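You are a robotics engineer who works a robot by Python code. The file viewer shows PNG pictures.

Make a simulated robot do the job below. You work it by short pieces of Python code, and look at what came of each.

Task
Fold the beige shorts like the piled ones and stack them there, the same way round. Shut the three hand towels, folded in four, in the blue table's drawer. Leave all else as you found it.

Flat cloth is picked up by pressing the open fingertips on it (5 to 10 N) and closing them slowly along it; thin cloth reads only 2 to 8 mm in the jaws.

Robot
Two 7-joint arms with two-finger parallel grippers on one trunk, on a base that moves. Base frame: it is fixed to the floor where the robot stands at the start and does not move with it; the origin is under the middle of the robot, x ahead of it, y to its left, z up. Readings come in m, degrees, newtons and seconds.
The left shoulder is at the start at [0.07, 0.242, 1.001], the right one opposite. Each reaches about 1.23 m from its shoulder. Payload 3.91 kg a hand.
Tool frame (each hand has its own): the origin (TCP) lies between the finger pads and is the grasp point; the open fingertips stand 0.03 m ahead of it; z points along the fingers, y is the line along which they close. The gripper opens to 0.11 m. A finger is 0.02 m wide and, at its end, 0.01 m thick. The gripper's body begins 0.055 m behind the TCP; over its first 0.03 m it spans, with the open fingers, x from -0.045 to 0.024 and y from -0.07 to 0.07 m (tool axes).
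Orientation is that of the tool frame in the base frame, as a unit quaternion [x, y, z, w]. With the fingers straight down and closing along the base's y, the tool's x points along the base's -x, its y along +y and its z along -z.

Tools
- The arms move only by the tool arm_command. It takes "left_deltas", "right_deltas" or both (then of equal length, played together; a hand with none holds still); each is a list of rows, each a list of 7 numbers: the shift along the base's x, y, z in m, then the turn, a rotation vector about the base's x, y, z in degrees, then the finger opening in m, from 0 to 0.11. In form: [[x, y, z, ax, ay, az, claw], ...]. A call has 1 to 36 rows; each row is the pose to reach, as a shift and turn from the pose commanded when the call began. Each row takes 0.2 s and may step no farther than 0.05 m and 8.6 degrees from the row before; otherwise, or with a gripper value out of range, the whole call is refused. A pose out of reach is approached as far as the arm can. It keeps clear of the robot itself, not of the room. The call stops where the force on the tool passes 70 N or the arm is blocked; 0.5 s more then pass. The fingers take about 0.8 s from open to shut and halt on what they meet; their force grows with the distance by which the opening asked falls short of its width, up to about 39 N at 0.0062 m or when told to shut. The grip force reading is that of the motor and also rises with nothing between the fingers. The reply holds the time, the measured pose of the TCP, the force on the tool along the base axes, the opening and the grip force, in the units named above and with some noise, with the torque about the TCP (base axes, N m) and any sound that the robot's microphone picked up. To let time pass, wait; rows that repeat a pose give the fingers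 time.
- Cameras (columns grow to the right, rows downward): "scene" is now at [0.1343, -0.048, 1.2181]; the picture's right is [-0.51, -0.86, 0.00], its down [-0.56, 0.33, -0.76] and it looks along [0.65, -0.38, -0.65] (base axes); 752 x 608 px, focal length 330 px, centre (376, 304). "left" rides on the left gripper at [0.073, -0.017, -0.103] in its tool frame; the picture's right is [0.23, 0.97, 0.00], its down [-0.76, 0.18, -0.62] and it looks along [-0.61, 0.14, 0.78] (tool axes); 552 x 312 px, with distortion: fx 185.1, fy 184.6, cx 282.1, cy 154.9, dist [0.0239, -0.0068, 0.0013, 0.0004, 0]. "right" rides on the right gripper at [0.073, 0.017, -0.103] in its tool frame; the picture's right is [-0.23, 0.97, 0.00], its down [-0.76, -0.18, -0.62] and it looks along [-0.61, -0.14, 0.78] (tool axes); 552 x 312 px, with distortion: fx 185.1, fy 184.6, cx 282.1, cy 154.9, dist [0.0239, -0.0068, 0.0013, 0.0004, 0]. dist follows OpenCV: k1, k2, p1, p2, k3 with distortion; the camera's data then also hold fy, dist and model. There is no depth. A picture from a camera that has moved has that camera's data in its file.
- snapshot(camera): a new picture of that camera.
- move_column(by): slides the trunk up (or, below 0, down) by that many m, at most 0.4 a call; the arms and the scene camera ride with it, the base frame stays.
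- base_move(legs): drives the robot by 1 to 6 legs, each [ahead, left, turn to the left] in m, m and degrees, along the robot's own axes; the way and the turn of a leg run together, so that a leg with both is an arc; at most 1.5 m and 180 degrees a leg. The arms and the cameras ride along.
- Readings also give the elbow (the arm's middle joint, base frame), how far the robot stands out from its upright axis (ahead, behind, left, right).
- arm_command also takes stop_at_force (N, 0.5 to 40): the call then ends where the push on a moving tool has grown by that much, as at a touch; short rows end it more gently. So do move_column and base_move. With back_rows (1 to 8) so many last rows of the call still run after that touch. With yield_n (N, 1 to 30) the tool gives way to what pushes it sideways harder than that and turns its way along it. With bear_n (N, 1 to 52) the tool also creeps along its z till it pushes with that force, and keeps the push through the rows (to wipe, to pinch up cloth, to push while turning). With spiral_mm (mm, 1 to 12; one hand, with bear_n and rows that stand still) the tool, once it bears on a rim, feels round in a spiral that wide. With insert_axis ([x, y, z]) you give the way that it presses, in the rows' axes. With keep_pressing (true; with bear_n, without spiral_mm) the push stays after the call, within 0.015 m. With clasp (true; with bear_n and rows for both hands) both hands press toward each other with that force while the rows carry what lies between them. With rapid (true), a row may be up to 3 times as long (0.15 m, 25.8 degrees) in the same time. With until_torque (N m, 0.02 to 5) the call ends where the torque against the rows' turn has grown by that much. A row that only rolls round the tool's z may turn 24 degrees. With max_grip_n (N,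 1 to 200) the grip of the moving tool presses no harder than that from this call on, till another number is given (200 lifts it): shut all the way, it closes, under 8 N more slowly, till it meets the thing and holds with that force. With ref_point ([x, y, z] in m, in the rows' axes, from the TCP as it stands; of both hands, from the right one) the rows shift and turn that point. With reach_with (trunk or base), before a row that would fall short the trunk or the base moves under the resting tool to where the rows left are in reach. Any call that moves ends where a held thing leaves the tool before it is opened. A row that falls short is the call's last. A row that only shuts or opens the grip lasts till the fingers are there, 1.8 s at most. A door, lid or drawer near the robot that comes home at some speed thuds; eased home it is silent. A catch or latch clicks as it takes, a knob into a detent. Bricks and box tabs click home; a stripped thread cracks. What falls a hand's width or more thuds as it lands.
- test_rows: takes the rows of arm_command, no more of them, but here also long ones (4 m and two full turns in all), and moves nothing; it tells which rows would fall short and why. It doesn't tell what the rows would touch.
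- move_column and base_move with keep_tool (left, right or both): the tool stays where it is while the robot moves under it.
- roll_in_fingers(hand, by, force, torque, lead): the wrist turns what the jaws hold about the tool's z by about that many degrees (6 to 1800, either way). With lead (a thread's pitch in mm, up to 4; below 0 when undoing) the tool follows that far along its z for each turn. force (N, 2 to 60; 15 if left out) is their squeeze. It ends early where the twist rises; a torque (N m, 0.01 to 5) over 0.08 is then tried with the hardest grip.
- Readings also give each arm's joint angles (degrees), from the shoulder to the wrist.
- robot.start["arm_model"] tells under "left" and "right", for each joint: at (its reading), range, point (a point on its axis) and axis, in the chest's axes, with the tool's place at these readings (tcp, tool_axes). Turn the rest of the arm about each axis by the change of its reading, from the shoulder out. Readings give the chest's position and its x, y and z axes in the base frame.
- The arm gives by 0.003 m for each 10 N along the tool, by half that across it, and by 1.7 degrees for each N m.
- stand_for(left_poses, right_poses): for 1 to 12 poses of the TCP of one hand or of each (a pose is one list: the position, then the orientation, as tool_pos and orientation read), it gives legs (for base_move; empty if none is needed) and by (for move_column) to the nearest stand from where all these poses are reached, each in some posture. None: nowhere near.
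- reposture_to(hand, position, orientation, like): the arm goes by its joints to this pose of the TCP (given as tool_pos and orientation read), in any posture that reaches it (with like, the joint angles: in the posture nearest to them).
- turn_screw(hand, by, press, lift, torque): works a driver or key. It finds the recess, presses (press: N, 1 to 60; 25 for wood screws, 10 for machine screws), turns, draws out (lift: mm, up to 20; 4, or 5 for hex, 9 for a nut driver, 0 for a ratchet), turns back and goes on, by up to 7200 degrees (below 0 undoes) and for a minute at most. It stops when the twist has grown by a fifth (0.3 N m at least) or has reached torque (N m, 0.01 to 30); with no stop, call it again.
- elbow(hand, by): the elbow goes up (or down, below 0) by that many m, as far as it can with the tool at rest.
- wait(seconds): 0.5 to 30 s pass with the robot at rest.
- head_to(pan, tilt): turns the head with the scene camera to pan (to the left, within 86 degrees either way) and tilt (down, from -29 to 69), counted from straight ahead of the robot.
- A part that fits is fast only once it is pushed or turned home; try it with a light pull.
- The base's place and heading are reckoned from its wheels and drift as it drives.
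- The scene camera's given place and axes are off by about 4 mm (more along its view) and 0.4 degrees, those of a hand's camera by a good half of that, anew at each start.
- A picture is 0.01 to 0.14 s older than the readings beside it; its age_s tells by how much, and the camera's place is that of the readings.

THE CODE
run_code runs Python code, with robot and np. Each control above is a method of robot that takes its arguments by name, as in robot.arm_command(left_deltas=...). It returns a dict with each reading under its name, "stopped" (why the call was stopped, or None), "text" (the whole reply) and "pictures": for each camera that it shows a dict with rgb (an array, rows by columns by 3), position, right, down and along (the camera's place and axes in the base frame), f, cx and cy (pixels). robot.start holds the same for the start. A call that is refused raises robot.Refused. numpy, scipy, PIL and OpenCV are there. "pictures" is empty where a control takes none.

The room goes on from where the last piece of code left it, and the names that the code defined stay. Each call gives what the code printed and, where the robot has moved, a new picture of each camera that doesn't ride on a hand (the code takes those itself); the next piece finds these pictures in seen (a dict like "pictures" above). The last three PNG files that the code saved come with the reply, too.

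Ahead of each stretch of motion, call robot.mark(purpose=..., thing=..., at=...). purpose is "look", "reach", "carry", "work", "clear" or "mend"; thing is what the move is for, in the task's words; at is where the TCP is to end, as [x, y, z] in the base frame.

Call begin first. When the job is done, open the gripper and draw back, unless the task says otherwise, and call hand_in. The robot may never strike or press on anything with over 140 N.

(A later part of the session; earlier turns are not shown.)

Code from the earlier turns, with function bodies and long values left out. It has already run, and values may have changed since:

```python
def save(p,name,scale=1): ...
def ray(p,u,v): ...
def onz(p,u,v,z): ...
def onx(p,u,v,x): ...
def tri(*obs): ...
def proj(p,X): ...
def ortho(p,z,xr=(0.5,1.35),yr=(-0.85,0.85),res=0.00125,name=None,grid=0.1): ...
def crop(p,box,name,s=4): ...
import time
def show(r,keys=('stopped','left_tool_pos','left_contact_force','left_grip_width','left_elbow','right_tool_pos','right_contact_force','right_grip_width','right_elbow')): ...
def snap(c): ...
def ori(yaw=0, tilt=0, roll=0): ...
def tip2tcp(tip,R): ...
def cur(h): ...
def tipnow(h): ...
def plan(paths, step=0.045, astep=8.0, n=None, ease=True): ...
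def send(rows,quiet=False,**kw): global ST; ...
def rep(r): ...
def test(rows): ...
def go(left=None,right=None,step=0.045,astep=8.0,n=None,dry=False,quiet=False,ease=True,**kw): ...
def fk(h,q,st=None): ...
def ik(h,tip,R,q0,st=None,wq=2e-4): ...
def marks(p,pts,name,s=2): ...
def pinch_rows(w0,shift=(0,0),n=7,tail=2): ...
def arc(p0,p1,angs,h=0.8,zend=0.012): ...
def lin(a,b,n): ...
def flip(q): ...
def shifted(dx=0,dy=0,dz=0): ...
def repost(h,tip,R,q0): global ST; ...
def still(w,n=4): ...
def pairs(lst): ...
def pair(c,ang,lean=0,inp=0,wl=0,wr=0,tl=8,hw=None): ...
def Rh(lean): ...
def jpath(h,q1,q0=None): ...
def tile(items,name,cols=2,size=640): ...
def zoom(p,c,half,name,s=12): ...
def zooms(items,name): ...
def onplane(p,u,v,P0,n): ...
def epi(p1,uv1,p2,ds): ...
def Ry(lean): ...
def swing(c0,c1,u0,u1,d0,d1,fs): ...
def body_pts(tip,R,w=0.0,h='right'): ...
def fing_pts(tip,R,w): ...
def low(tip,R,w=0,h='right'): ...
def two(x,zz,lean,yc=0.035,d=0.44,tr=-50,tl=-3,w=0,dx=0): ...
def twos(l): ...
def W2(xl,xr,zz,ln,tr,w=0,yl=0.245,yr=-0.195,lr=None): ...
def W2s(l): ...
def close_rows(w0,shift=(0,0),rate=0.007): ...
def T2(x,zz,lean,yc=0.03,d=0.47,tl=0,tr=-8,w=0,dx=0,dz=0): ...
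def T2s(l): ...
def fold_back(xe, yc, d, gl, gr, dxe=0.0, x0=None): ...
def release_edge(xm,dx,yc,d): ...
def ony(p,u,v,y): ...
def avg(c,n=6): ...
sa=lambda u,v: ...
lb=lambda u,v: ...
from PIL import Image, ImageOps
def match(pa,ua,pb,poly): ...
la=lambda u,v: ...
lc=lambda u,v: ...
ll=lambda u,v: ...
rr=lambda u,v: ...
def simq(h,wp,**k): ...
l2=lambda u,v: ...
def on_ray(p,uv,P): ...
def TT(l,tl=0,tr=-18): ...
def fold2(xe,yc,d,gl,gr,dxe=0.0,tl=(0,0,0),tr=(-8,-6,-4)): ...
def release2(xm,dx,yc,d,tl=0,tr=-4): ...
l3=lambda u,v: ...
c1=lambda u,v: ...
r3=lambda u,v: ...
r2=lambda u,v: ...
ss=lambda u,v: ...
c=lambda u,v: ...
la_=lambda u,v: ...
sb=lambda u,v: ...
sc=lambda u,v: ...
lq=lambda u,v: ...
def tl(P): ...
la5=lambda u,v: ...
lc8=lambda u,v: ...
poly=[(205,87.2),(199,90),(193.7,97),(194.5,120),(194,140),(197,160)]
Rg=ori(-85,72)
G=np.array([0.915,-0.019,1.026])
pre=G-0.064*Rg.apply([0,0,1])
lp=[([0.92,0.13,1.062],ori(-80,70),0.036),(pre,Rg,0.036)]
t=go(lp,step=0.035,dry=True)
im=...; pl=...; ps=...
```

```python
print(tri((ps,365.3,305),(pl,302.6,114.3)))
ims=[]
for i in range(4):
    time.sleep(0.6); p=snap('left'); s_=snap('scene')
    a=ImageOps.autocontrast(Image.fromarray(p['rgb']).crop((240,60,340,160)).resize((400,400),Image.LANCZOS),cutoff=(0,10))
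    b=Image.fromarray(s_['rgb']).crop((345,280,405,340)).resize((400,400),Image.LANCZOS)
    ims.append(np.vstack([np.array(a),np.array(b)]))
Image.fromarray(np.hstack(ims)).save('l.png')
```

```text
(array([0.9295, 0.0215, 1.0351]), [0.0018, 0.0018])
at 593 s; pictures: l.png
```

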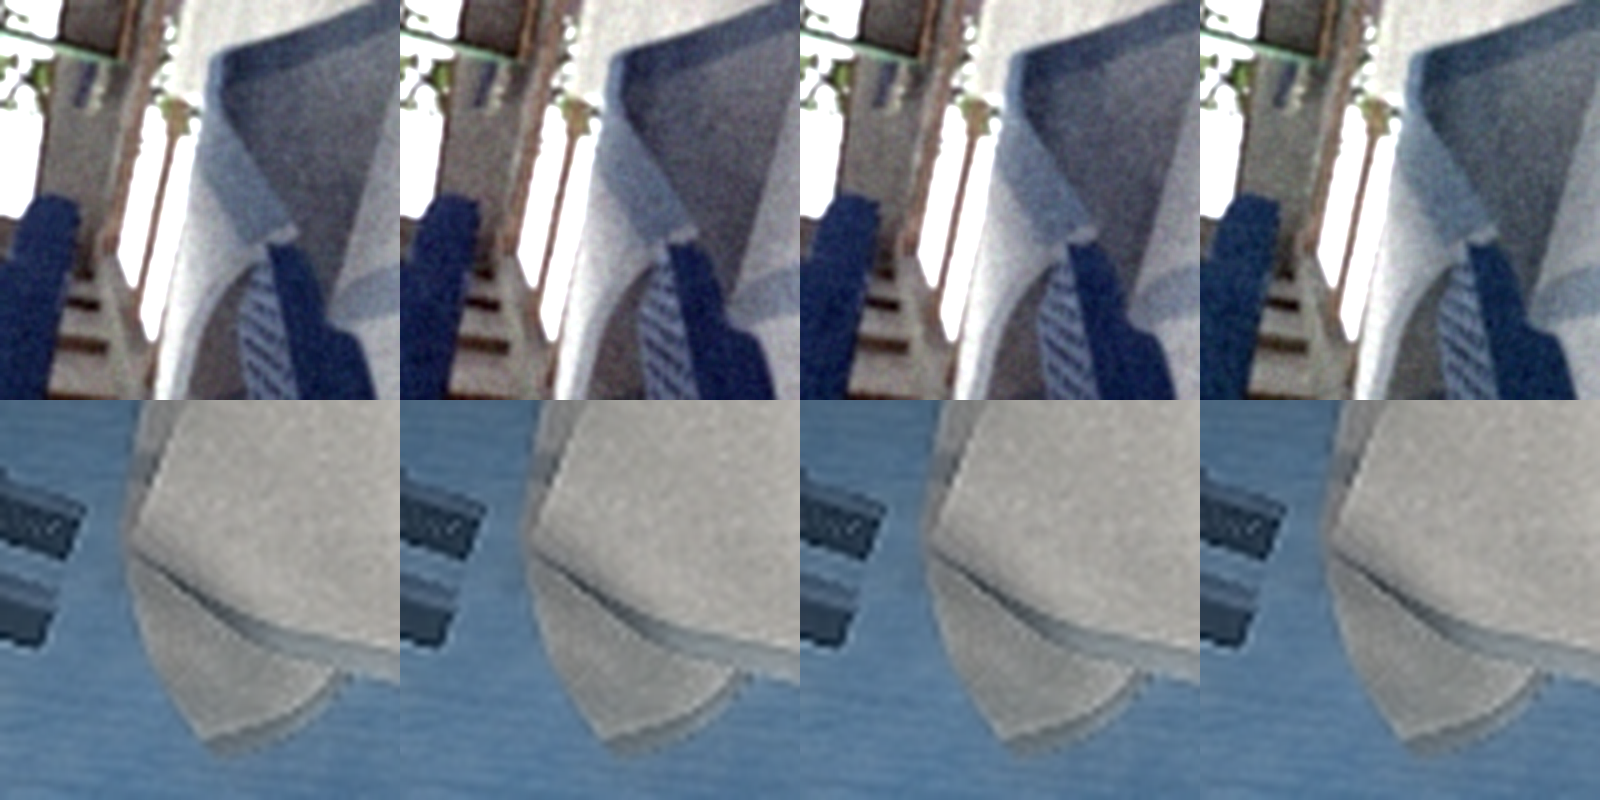

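```python
ps=avg('scene',3); pl=avg('left',3)
crop(ps,(345,270,425,330),'s.png',12)
im=Image.fromarray(pl['rgb']).crop((250,50,350,170)).resize((900,1080),Image.LANCZOS); ImageOps.autocontrast(im,cutoff=(0,10)).save('l.png')
print(tri((ps,364.5,301.7),(pl,313.2,117.5)))
poly=[(313.2,117.5),(303,100),(295,86),(295,73)]
for u in [(372,307),(379,312.5),(388,318),(400,321)]: print('short',match(ps,u,pl,poly))
poly=[(313.2,117.5),(300,126),(290,135),(285,160)]
for u in [(368,294),(372,286),(376,275)]: print('long',match(ps,u,pl,poly))
```

```text
(array([0.9388, 0.0257, 1.036 ]), [0.0012, 0.0012])
short (array([0.9335, 0.0068, 1.0265]), np.float64(0.0001), array([304.4, 102.3]))
short (array([ 0.9284, -0.0107,  1.0174]), np.float64(0.0001), array([297.7,  90.7]))
short (array([ 0.9275, -0.032 ,  1.0053]), np.float64(0.0), array([295. ,  78.2]))
short (array([ 0.9318, -0.0595,  0.9984]), np.float64(0.0006), array([295. ,  73.9]))
long (array([0.9255, 0.0138, 1.0683]), np.float64(0.0002), array([288.3, 143.3]))
long (array([0.9286, 0.0052, 1.0885]), np.float64(0.0002), array([285.3, 158.3]))
long (array([ 0.9368, -0.005 ,  1.1018]), np.float64(0.01), array([285.3, 158.3]))
at 593 s; pictures: s.png, l.png
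```

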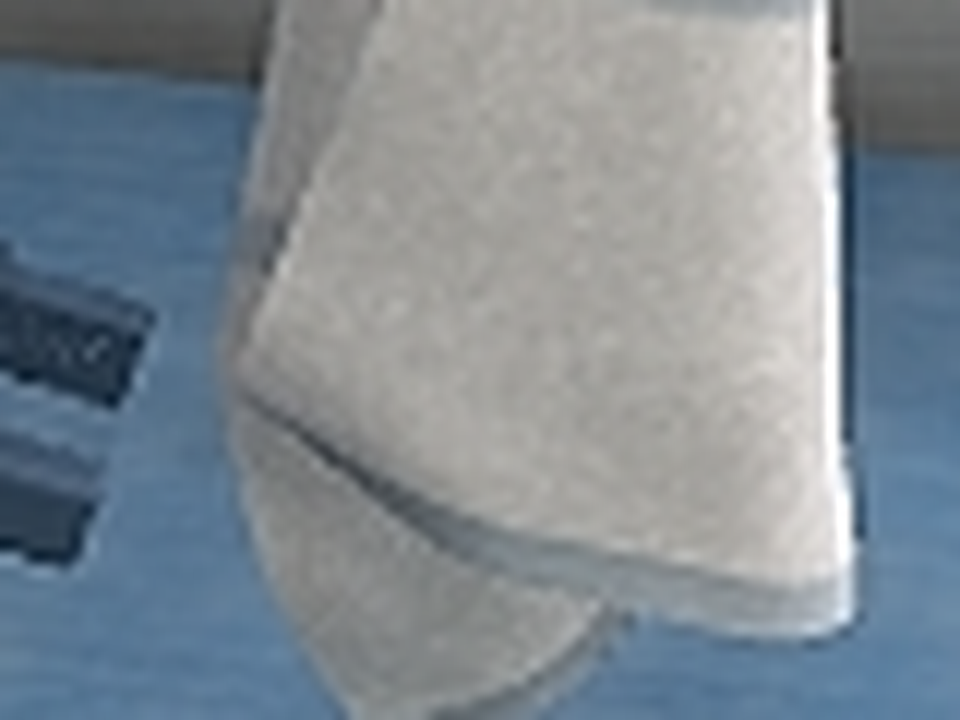

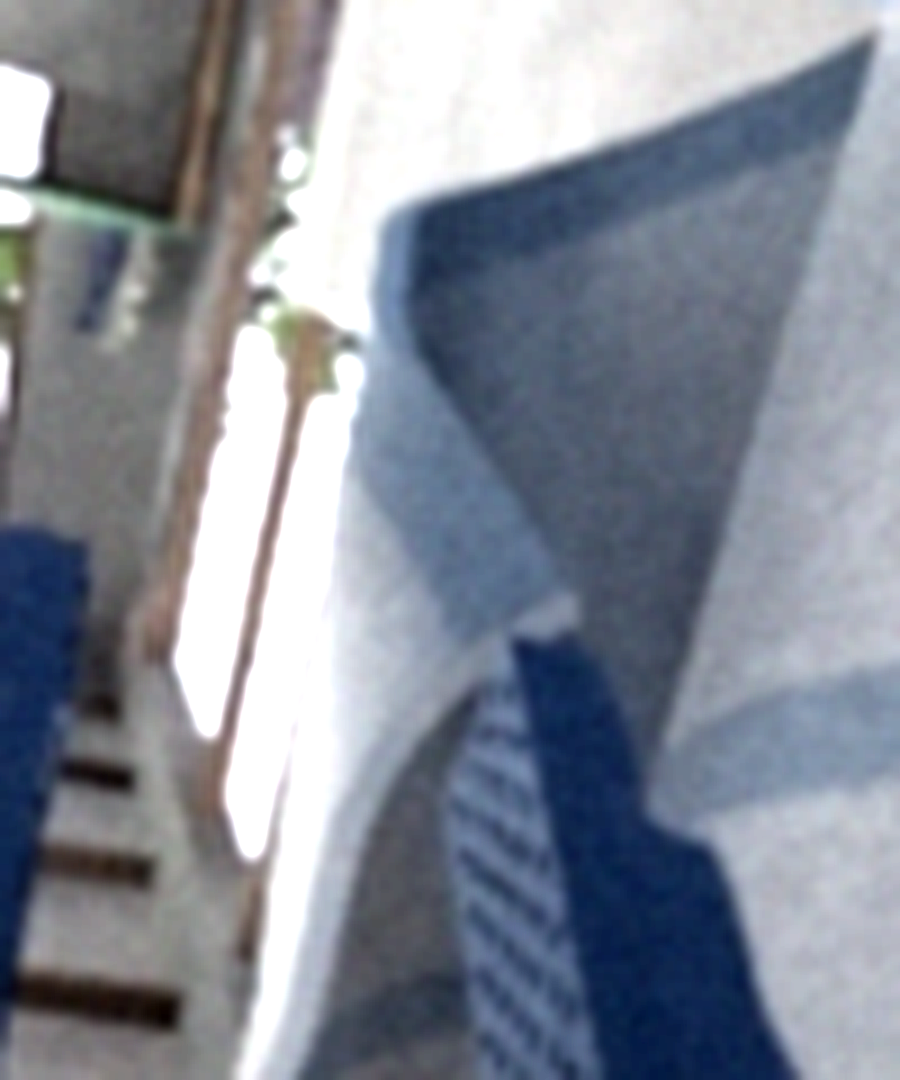

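```python
robot.mark(purpose='reach',thing='hand towels',at=[0.931,0.0,1.033])
r=go([([0.931,0.042,1.051],ori(-89,69),0.04),([0.931,0.0,1.033],ori(-91,67),0.038)],step=0.014,quiet=True)
pl0=snap('left')
r=send({'left':still(0,1)})
ps=avg('scene',3); pl=avg('left',3)
crop(ps,(310,250,440,345),'s.png',8)
for p,n in ((pl,'l.png'),(pl0,'l0.png')):
    im=Image.fromarray(p['rgb']).crop((220,40,360,180)).resize((840,840),Image.LANCZOS); ImageOps.autocontrast(im,cutoff=(0,10)).save(n)
```

```text
t595.4 stop=None
  l tip [0.9309, -0.0006, 1.0341] F [-0.3, 1.6, -2.5] w 0.0000 g 27 el [0.568, 0.547, 1.192]
  r tip [1.0003, -0.0397, 1.4497] F [-0.3, 0.4, -0.4] w 0.0029 g 39 el [0.756, -0.469, 1.537]
   ["left joints allow a turn about the tool's z of: [110.0, -260.0]"]
at 596 s; pictures: scene, s.png, l.png, l0.png
```

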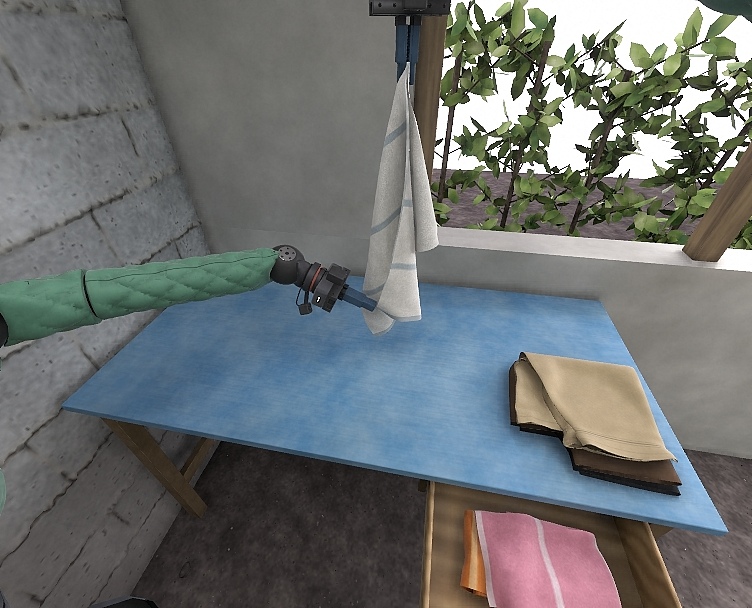

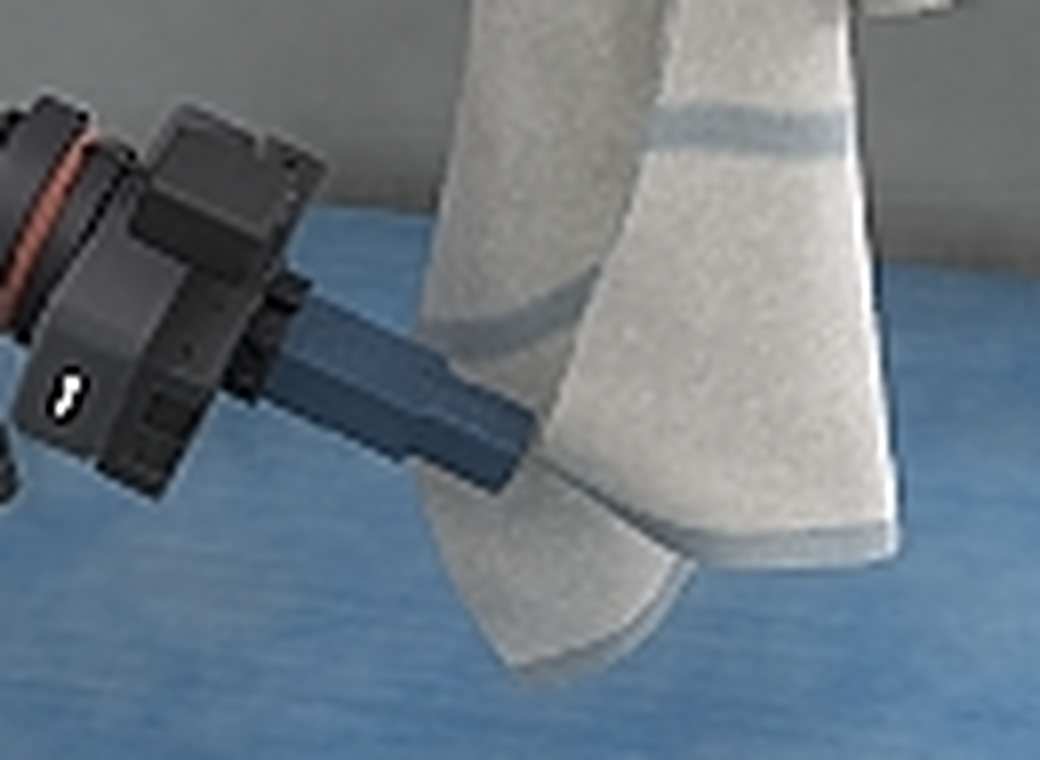

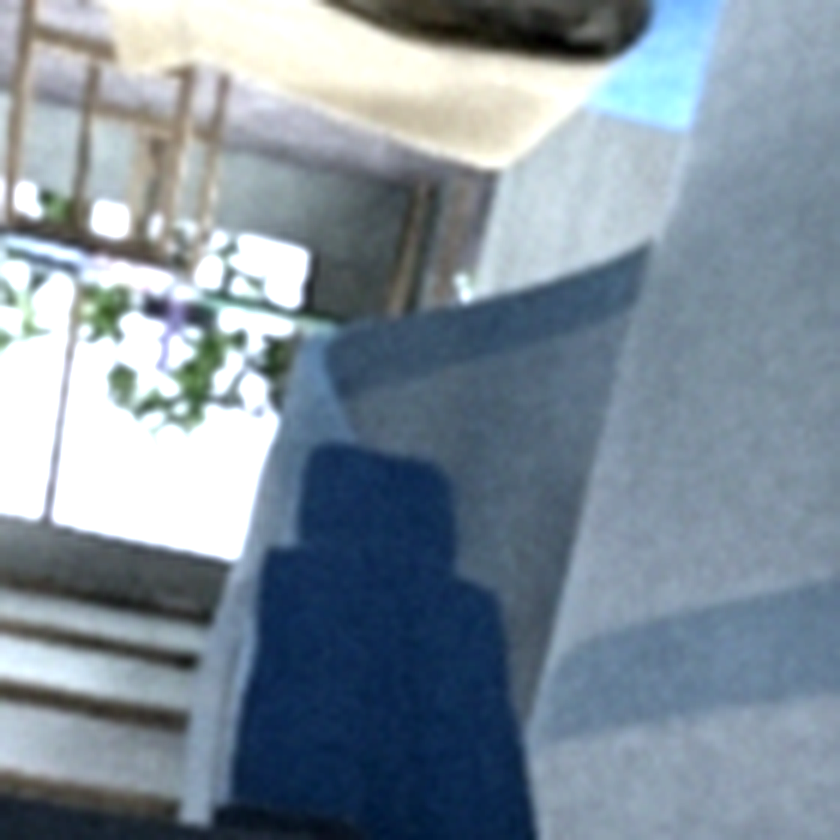

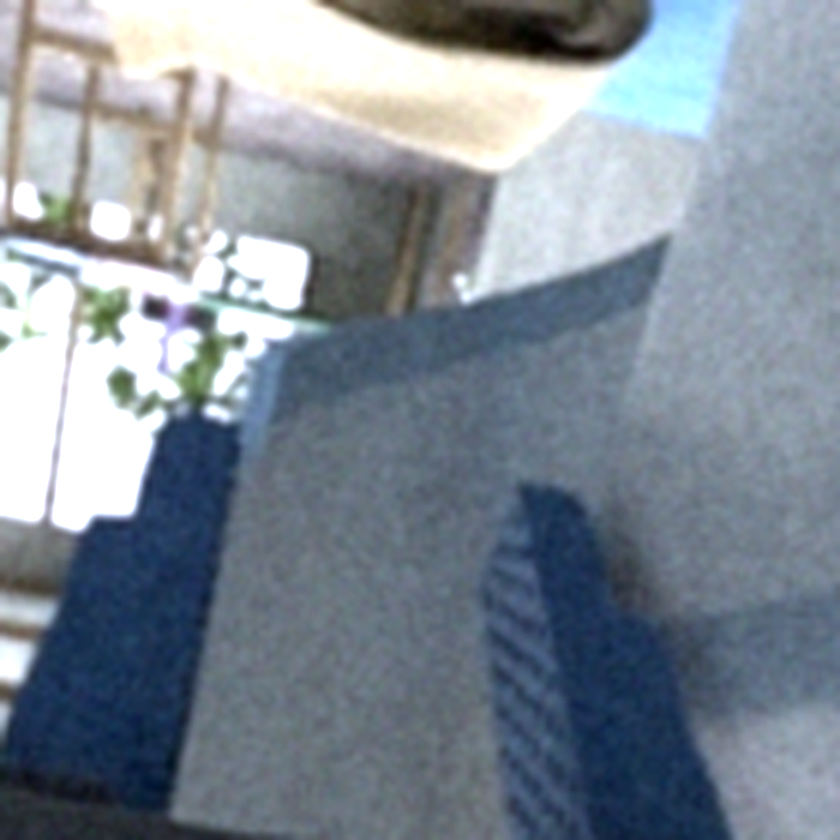

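```python
robot.mark(purpose='mend',thing='hand towels',at=[0.912,0.05,1.055])
r=go([([0.922,0.03,1.047],ori(-85,68),0.004),([0.912,0.05,1.055],ori(-80,68),0.028)],step=0.016)
time.sleep(2.9)
ps=avg('scene',3); pl=avg('left',3)
crop(ps,(335,270,425,340),'s.png',11)
im=Image.fromarray(pl['rgb']).crop((220,30,360,180)).resize((980,1050),Image.LANCZOS); ImageOps.autocontrast(im,cutoff=(0,10)).save('l.png')
```

```text
t596.7 stop=None
  l tip [0.9113, 0.0509, 1.0552] F [-0.3, 2.1, -2.4] w 0.0280 g 0 el [0.502, 0.585, 1.211]
  r tip [0.9995, -0.0397, 1.4502] F [-0.7, 0.2, -0.5] w 0.0029 g 39 el [0.757, -0.47, 1.537]
   ["left joints allow a turn about the tool's z of: [110.0, -260.0]"]
at 600 s; pictures: scene, s.png, l.png
```

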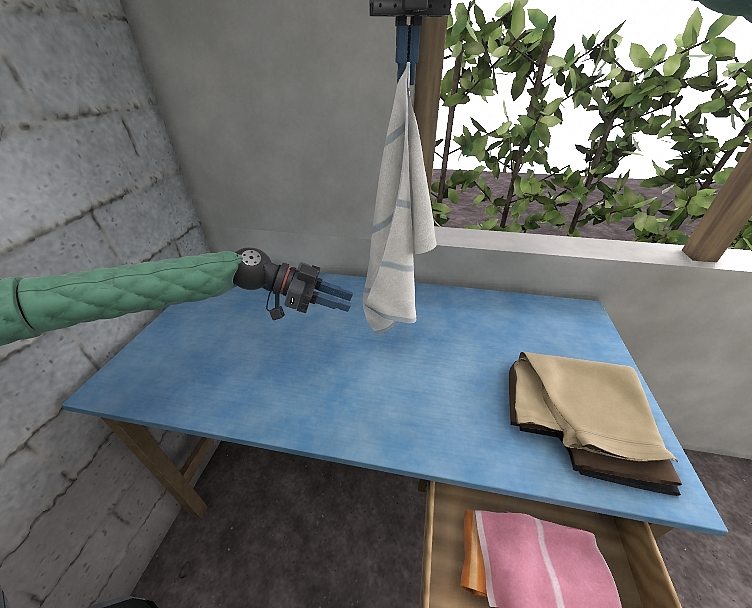

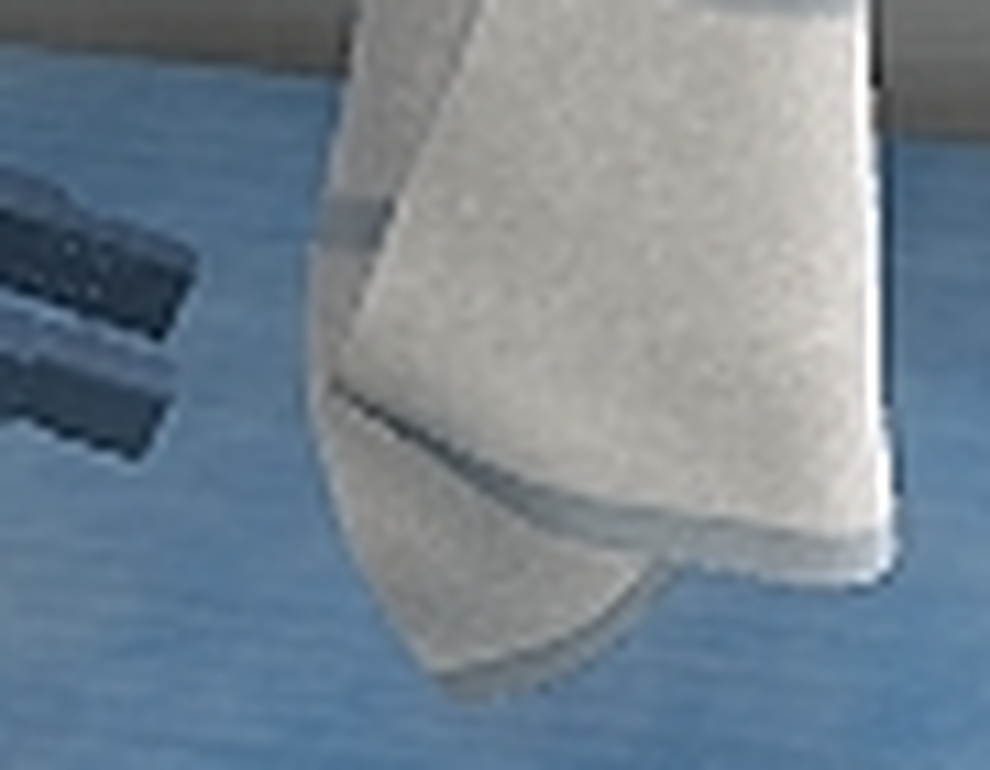

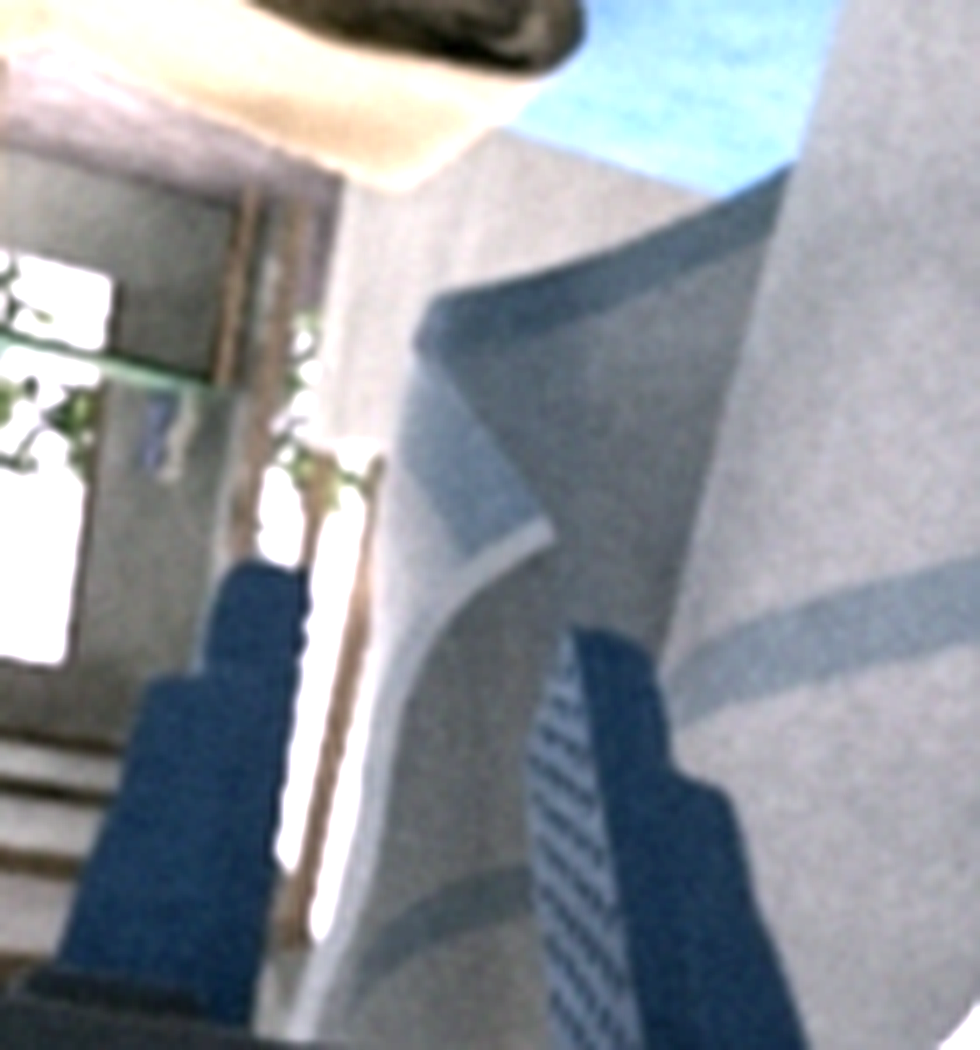

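```python
ims=[]
for i in range(6):
    ST=robot.wait(seconds=0.7); p=snap('left'); s_=snap('scene')
    a=ImageOps.autocontrast(Image.fromarray(p['rgb']).crop((250,60,330,160)).resize((280,350),Image.LANCZOS),cutoff=(0,10))
    b=Image.fromarray(s_['rgb']).crop((345,280,405,340)).resize((280,280),Image.LANCZOS)
    ims.append(np.vstack([np.array(a),np.array(b)])); print(ST['time'] if 'time' in ST else list(ST)[:5])
Image.fromarray(np.hstack(ims)).save('l.png')
```

```text
600.3
601.0
601.7
602.5
603.2
603.9
at 604 s; pictures: scene, l.png
```

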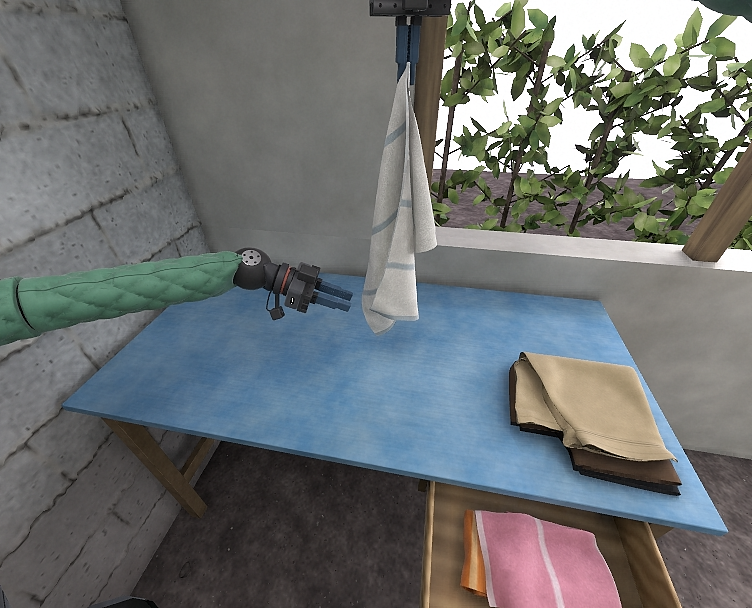

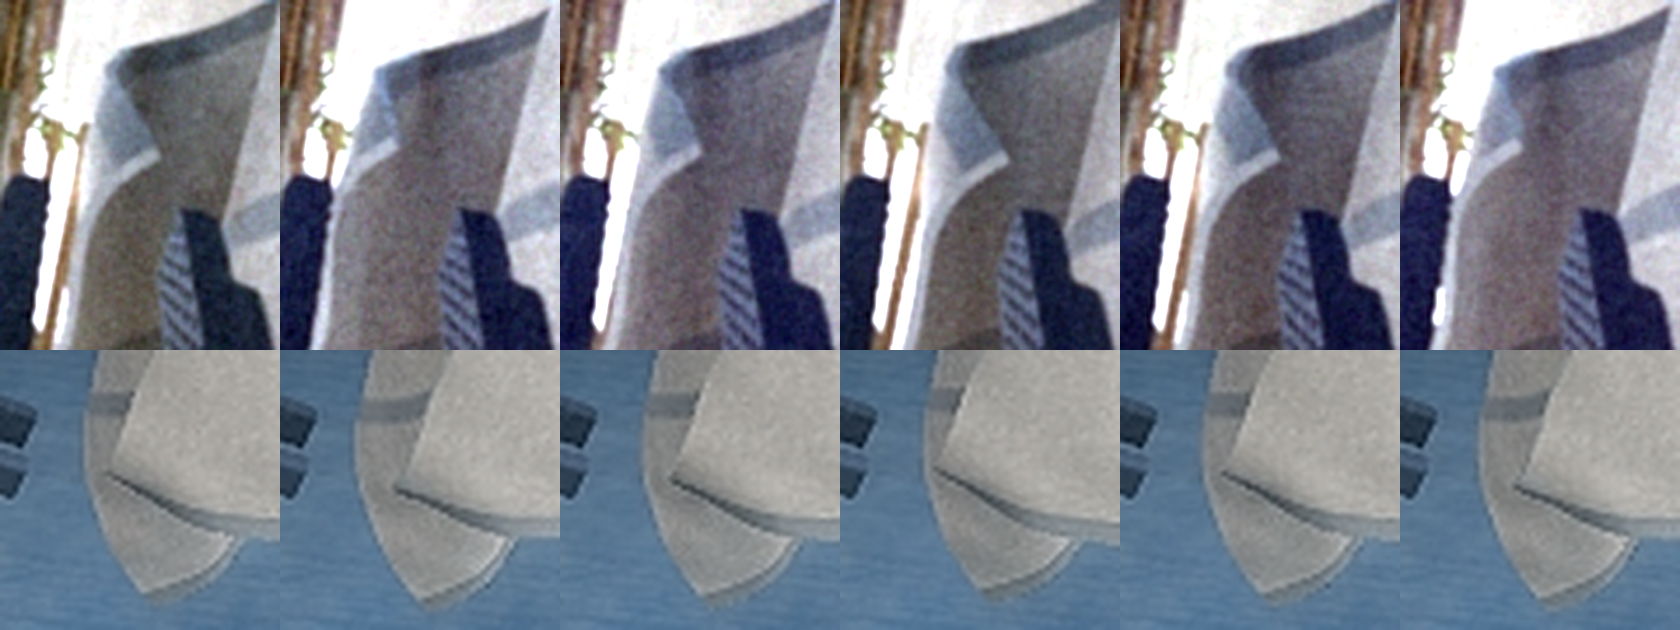

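```python
print(tri((s_,365.3,305),(p,297.7,105.7)),tri((s_,370,310),(p,283.7,102.3)))
# long edge 3 cm above corner, both ends
print(match(s_,(368.5,297),p,[(297,106),(285,114),(276,126),(271,155)]),match(s_,(373.3,301),p,[(283,102),(273,106),(265,118),(262,155)]))
print(match(s_,(376,311.5),p,[(297,106),(283,78)]),match(s_,(381,314.5),p,[(283,102),(278,80)]))
```

```text
(array([0.93  , 0.0218, 1.0355]), [0.0024, 0.0024]) (array([0.9185, 0.0081, 1.0343]), [0.0037, 0.0037])
(array([0.9177, 0.0108, 1.0661]), np.float64(0.0002), array([275.3, 129.9])) (array([ 0.9079, -0.002 ,  1.065 ]), np.float64(0.0001), array([264.4, 125.4]))
(array([ 0.9253, -0.0043,  1.0215]), np.float64(0.0001), array([287.7,  87.3])) (array([ 0.9189, -0.0172,  1.0208]), np.float64(0.0003), array([279.3,  85.9]))
at 604 s; pictures: none, as the robot has not moved
```

```python
robot.mark(purpose='mend',thing='hand towels',at=[0.92,-0.011,1.03])
r=go([([0.919,0.032,1.047],ori(-86,68),0.037),([0.920,-0.011,1.030],ori(-88,68),0.036)],step=0.016,quiet=True)
pl0=snap('left')
r=send({'left':still(0,1)})
ps=avg('scene',3); pl=avg('left',3)
crop(ps,(310,250,440,345),'s.png',8)
for p,n in ((pl,'l.png'),(pl0,'l0.png')):
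    im=Image.fromarray(p['rgb']).crop((220,40,360,180)).resize((840,840),Image.LANCZOS); ImageOps.autocontrast(im,cutoff=(0,10)).save(n)
```

```text
t606.2 stop=None
  l tip [0.92, -0.0109, 1.0297] F [-0.6, 1.7, -2.6] w 0.0029 g 39 el [0.561, 0.551, 1.19]
  r tip [1.0002, -0.0396, 1.4497] F [-0.5, 0.3, -0.3] w 0.0029 g 40 el [0.756, -0.469, 1.537]
   ["left joints allow a turn about the tool's z of: [110.0, -260.0]"]
at 606 s; pictures: scene, s.png, l.png, l0.png
```

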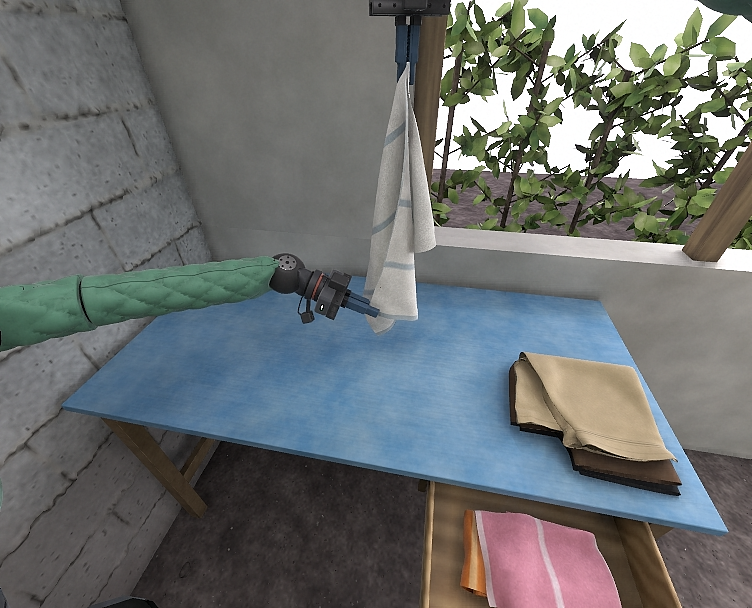

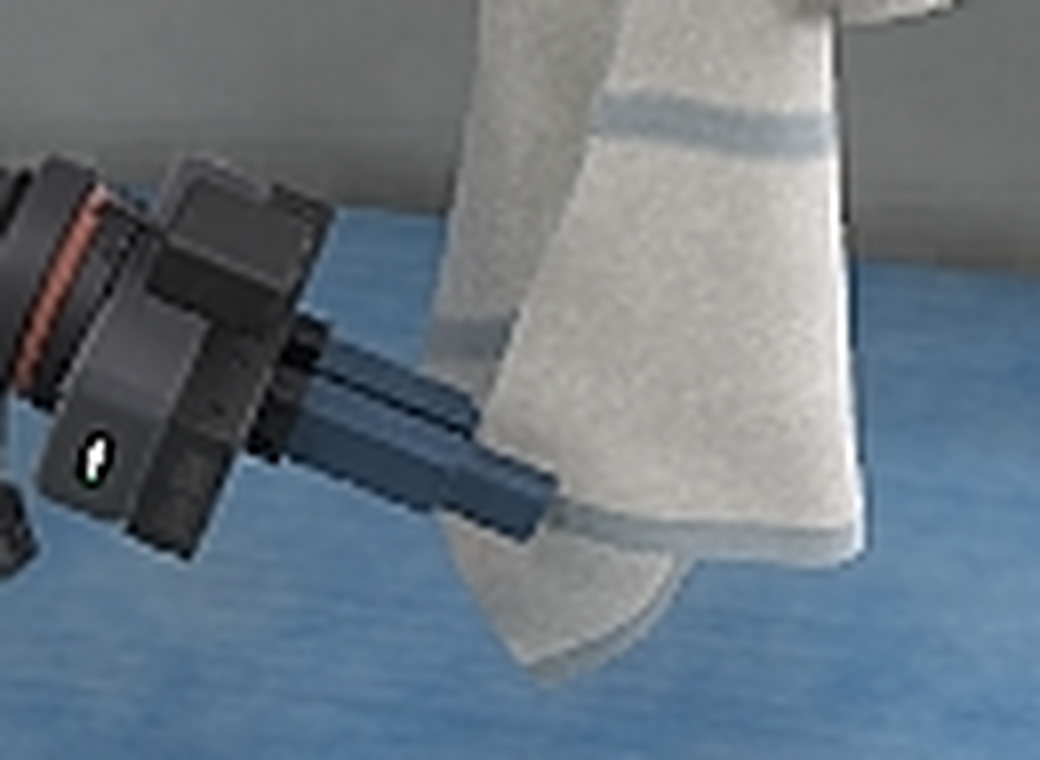

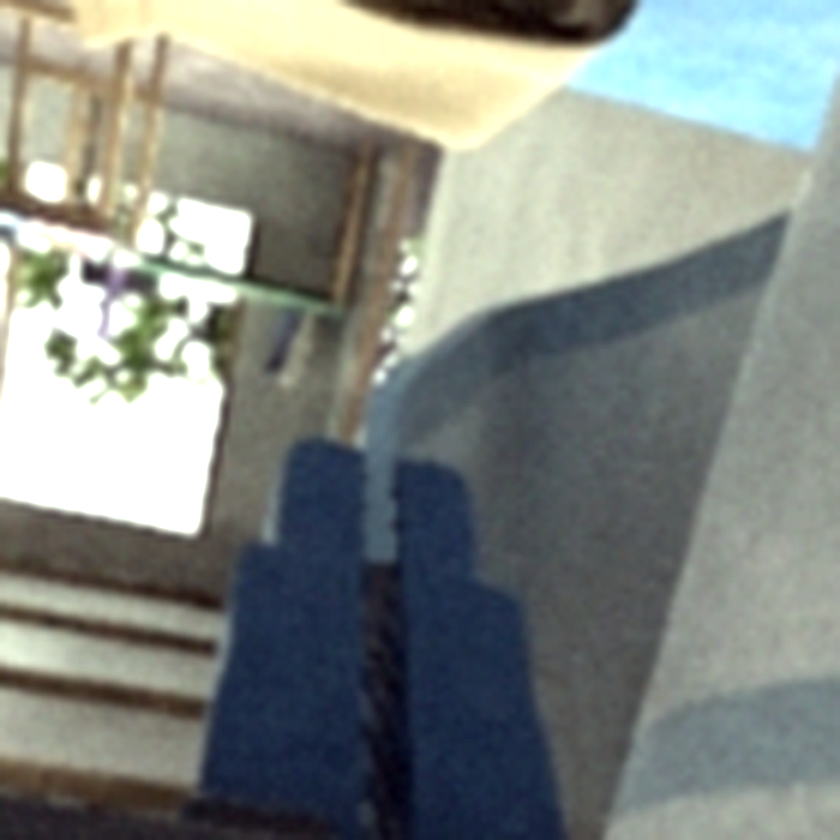

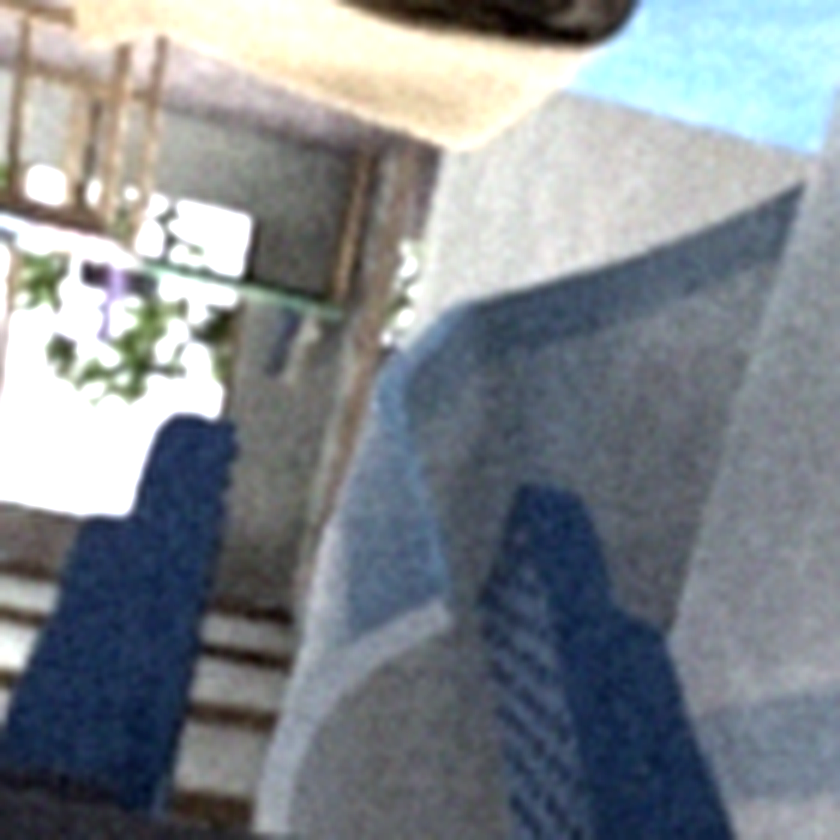

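```python
L,Rr=tipnow('left'),tipnow('right')
fs=[0.2,0.4,0.6,0.8,1.0]
sw=swing((L+Rr)/2,[0.805,0.03,1.14],L-Rr,[0,1,0],np.linalg.norm(L-Rr),0.44,fs)
lo=[ori(-88,58),ori(-89,45),ori(-90,30),ori(-90,14),ori(-90,0)]
ro=[ori(170,-2),ori(140,-5),ori(115,-9),ori(98,-14),ori(90,-18)]
lp=[(a,o,0) for (a,b),o in zip(sw,lo)]; rp=[(b,o,0) for (a,b),o in zip(sw,ro)]
for a,b in sw: print(a.round(3),b.round(3))
t=go(lp,rp,step=0.035,astep=7,dry=True); print(t['text'][:300])
if 'every row' in t['text']:
    robot.mark(purpose='work',thing='hand towels',at=[0.805,0.25,1.14])
    r=go(lp,rp,step=0.035,astep=7)
    time.sleep(1.5)
    ps=avg('scene',3); crop(ps,(160,150,580,500),'s.png',3); save(snap('left'),'l.png',2); save(snap('right'),'r.png',2)
```

```text
[0.892 0.061 1.028] [ 0.966 -0.09   1.412]
[0.868 0.125 1.04 ] [ 0.929 -0.131  1.359]
[0.845 0.18  1.064] [ 0.889 -0.164  1.296]
[0.824 0.222 1.098] [ 0.848 -0.184  1.222]
[0.805 0.25  1.14 ] [ 0.805 -0.19   1.14 ]
18 rows
TEST every row is in reach
every row is in reach
t610.8 stop=None
  l tip [0.8052, 0.2498, 1.14] F [-0.1, 0.2, -0.9] w 0.0029 g 39 el [0.455, 0.607, 1.311]
  r tip [0.8045, -0.1902, 1.1405] F [-0.7, -0.2, 0.2] w 0.0029 g 39 el [0.718, -0.584, 1.545]
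   ["left joints allow a turn about the tool's z of: [130.0, -210.0]", "right joints allow a turn about the tool's z of: [200.0, -170.0]"]
at 613 s; pictures: scene, s.png, l.png, r.png
```

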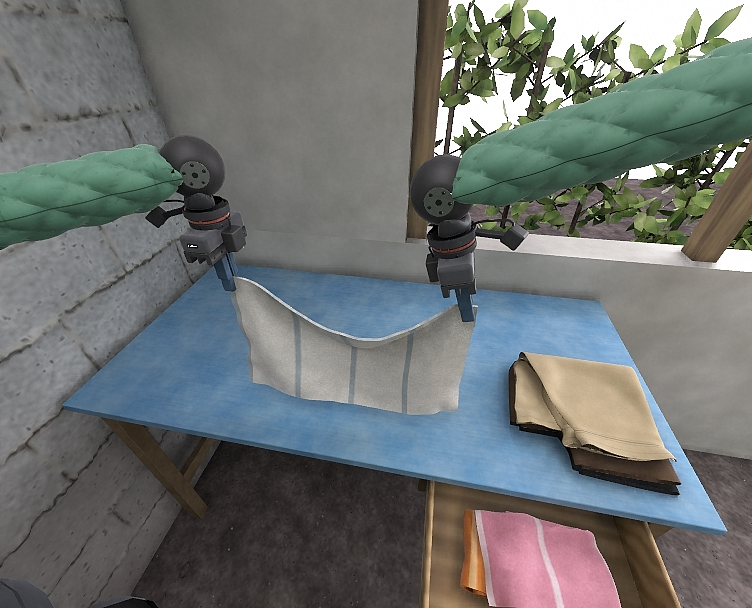

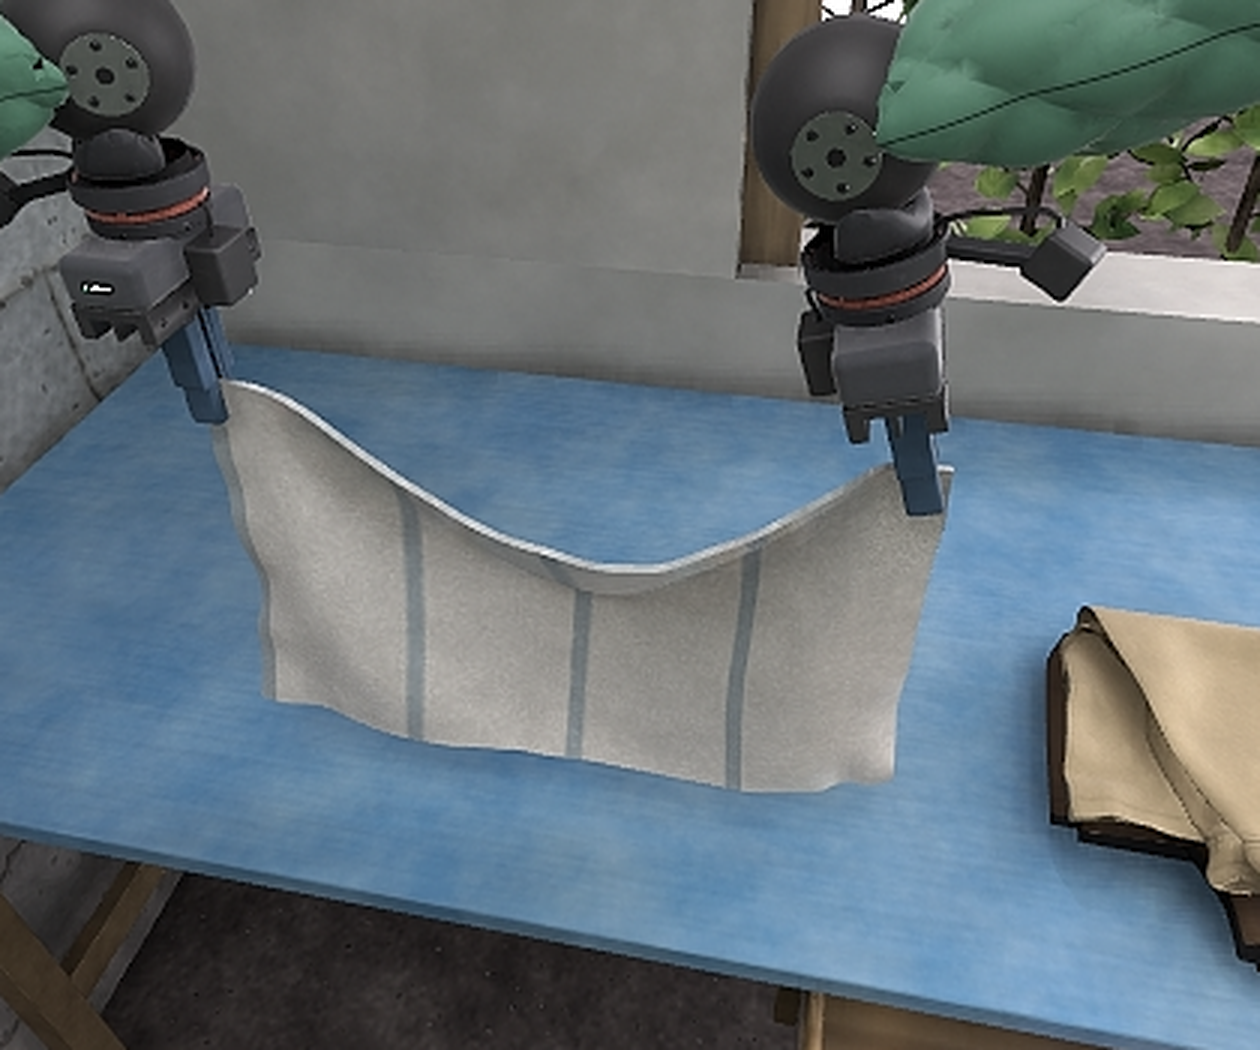

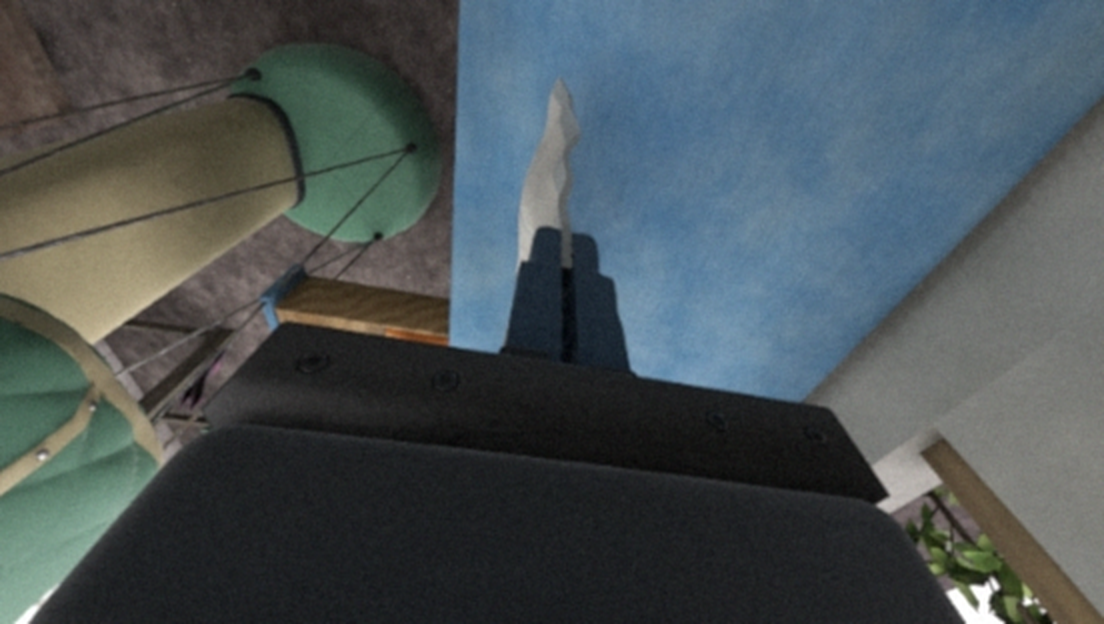

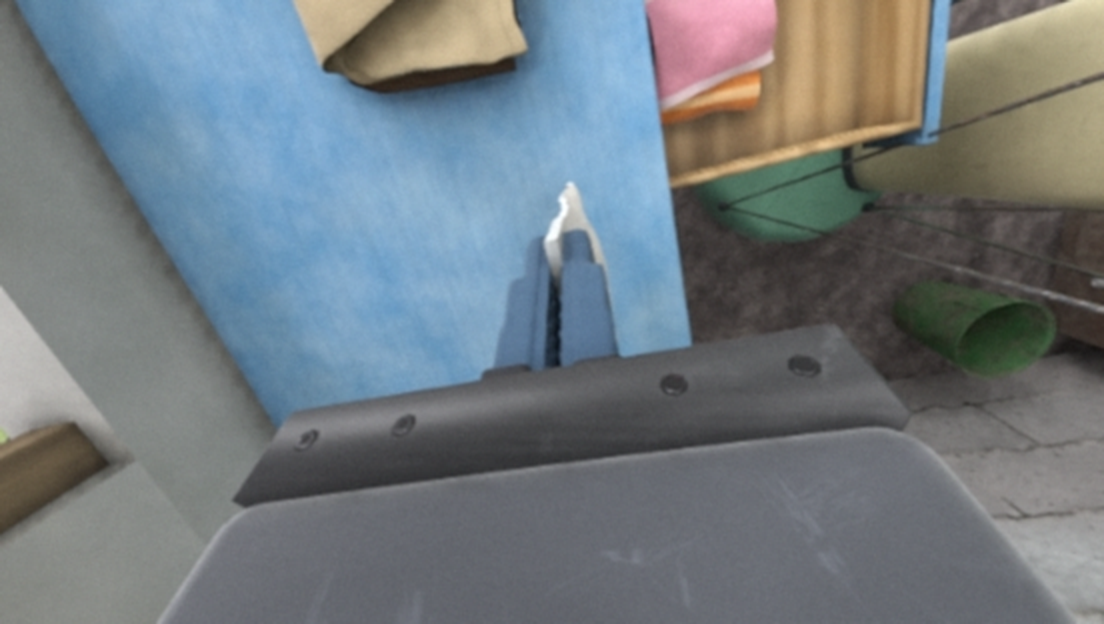

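```python
pl=avg('left',2); pr=avg('right',2)
print('BL',tri((ps,249.3,382.7),(pl,280,39.5)),'BR',tri((ps,457.7,408.7),(pr,285.5,91)))
print('top r corner',onx(ps,160+953/3,150+467/3,0.805),'top r in',onx(ps,160+885/3,150+467/3,0.805),'top l in',onx(ps,160+222/3,150+381/3,0.805))
for u in [(400,484),(545,556),(600,570),(660,568),(760,537)]: print([np.round(onx(ps,160+u[0]/3,150+u[1]/3,x),3) for x in (0.805,0.77,0.74)])
for u in [(415,740),(575,758),(735,790)]: print('bottom',np.round(onx(ps,160+u[0]/3,150+u[1]/3,0.805),3))
crop(ps,(215,260,265,310),'a.png',14); crop(ps,(440,285,490,335),'b.png',14)
```

```text
BL (array([0.7917, 0.277 , 0.8588]), [0.0022, 0.0022]) BR (array([ 0.8101, -0.2103,  0.8774]), [0.0015, 0.0015])
top r corner [ 0.805      -0.199489    1.16678457] top r in [ 0.805      -0.16415511  1.16074893] top l in [0.805      0.23927136 1.16011752]
[array([0.805, 0.132, 1.096]), array([0.77 , 0.112, 1.128]), array([0.74 , 0.094, 1.156])]
[array([0.805, 0.038, 1.052]), array([0.77 , 0.025, 1.087]), array([0.74 , 0.014, 1.118])]
[array([8.050e-01, 1.000e-03, 1.046e+00]), array([ 0.77 , -0.009,  1.082]), array([ 0.74 , -0.017,  1.113])]
[array([ 0.805, -0.038,  1.057]), array([ 0.77 , -0.045,  1.092]), array([ 0.74 , -0.051,  1.122])]
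[array([ 0.805, -0.1  ,  1.096]), array([ 0.77 , -0.102,  1.128]), array([ 0.74 , -0.103,  1.155])]
bottom [0.805 0.165 0.816]
bottom [0.805 0.028 0.833]
bottom [ 0.805 -0.099  0.831]
at 615 s; pictures: a.png, b.png
```

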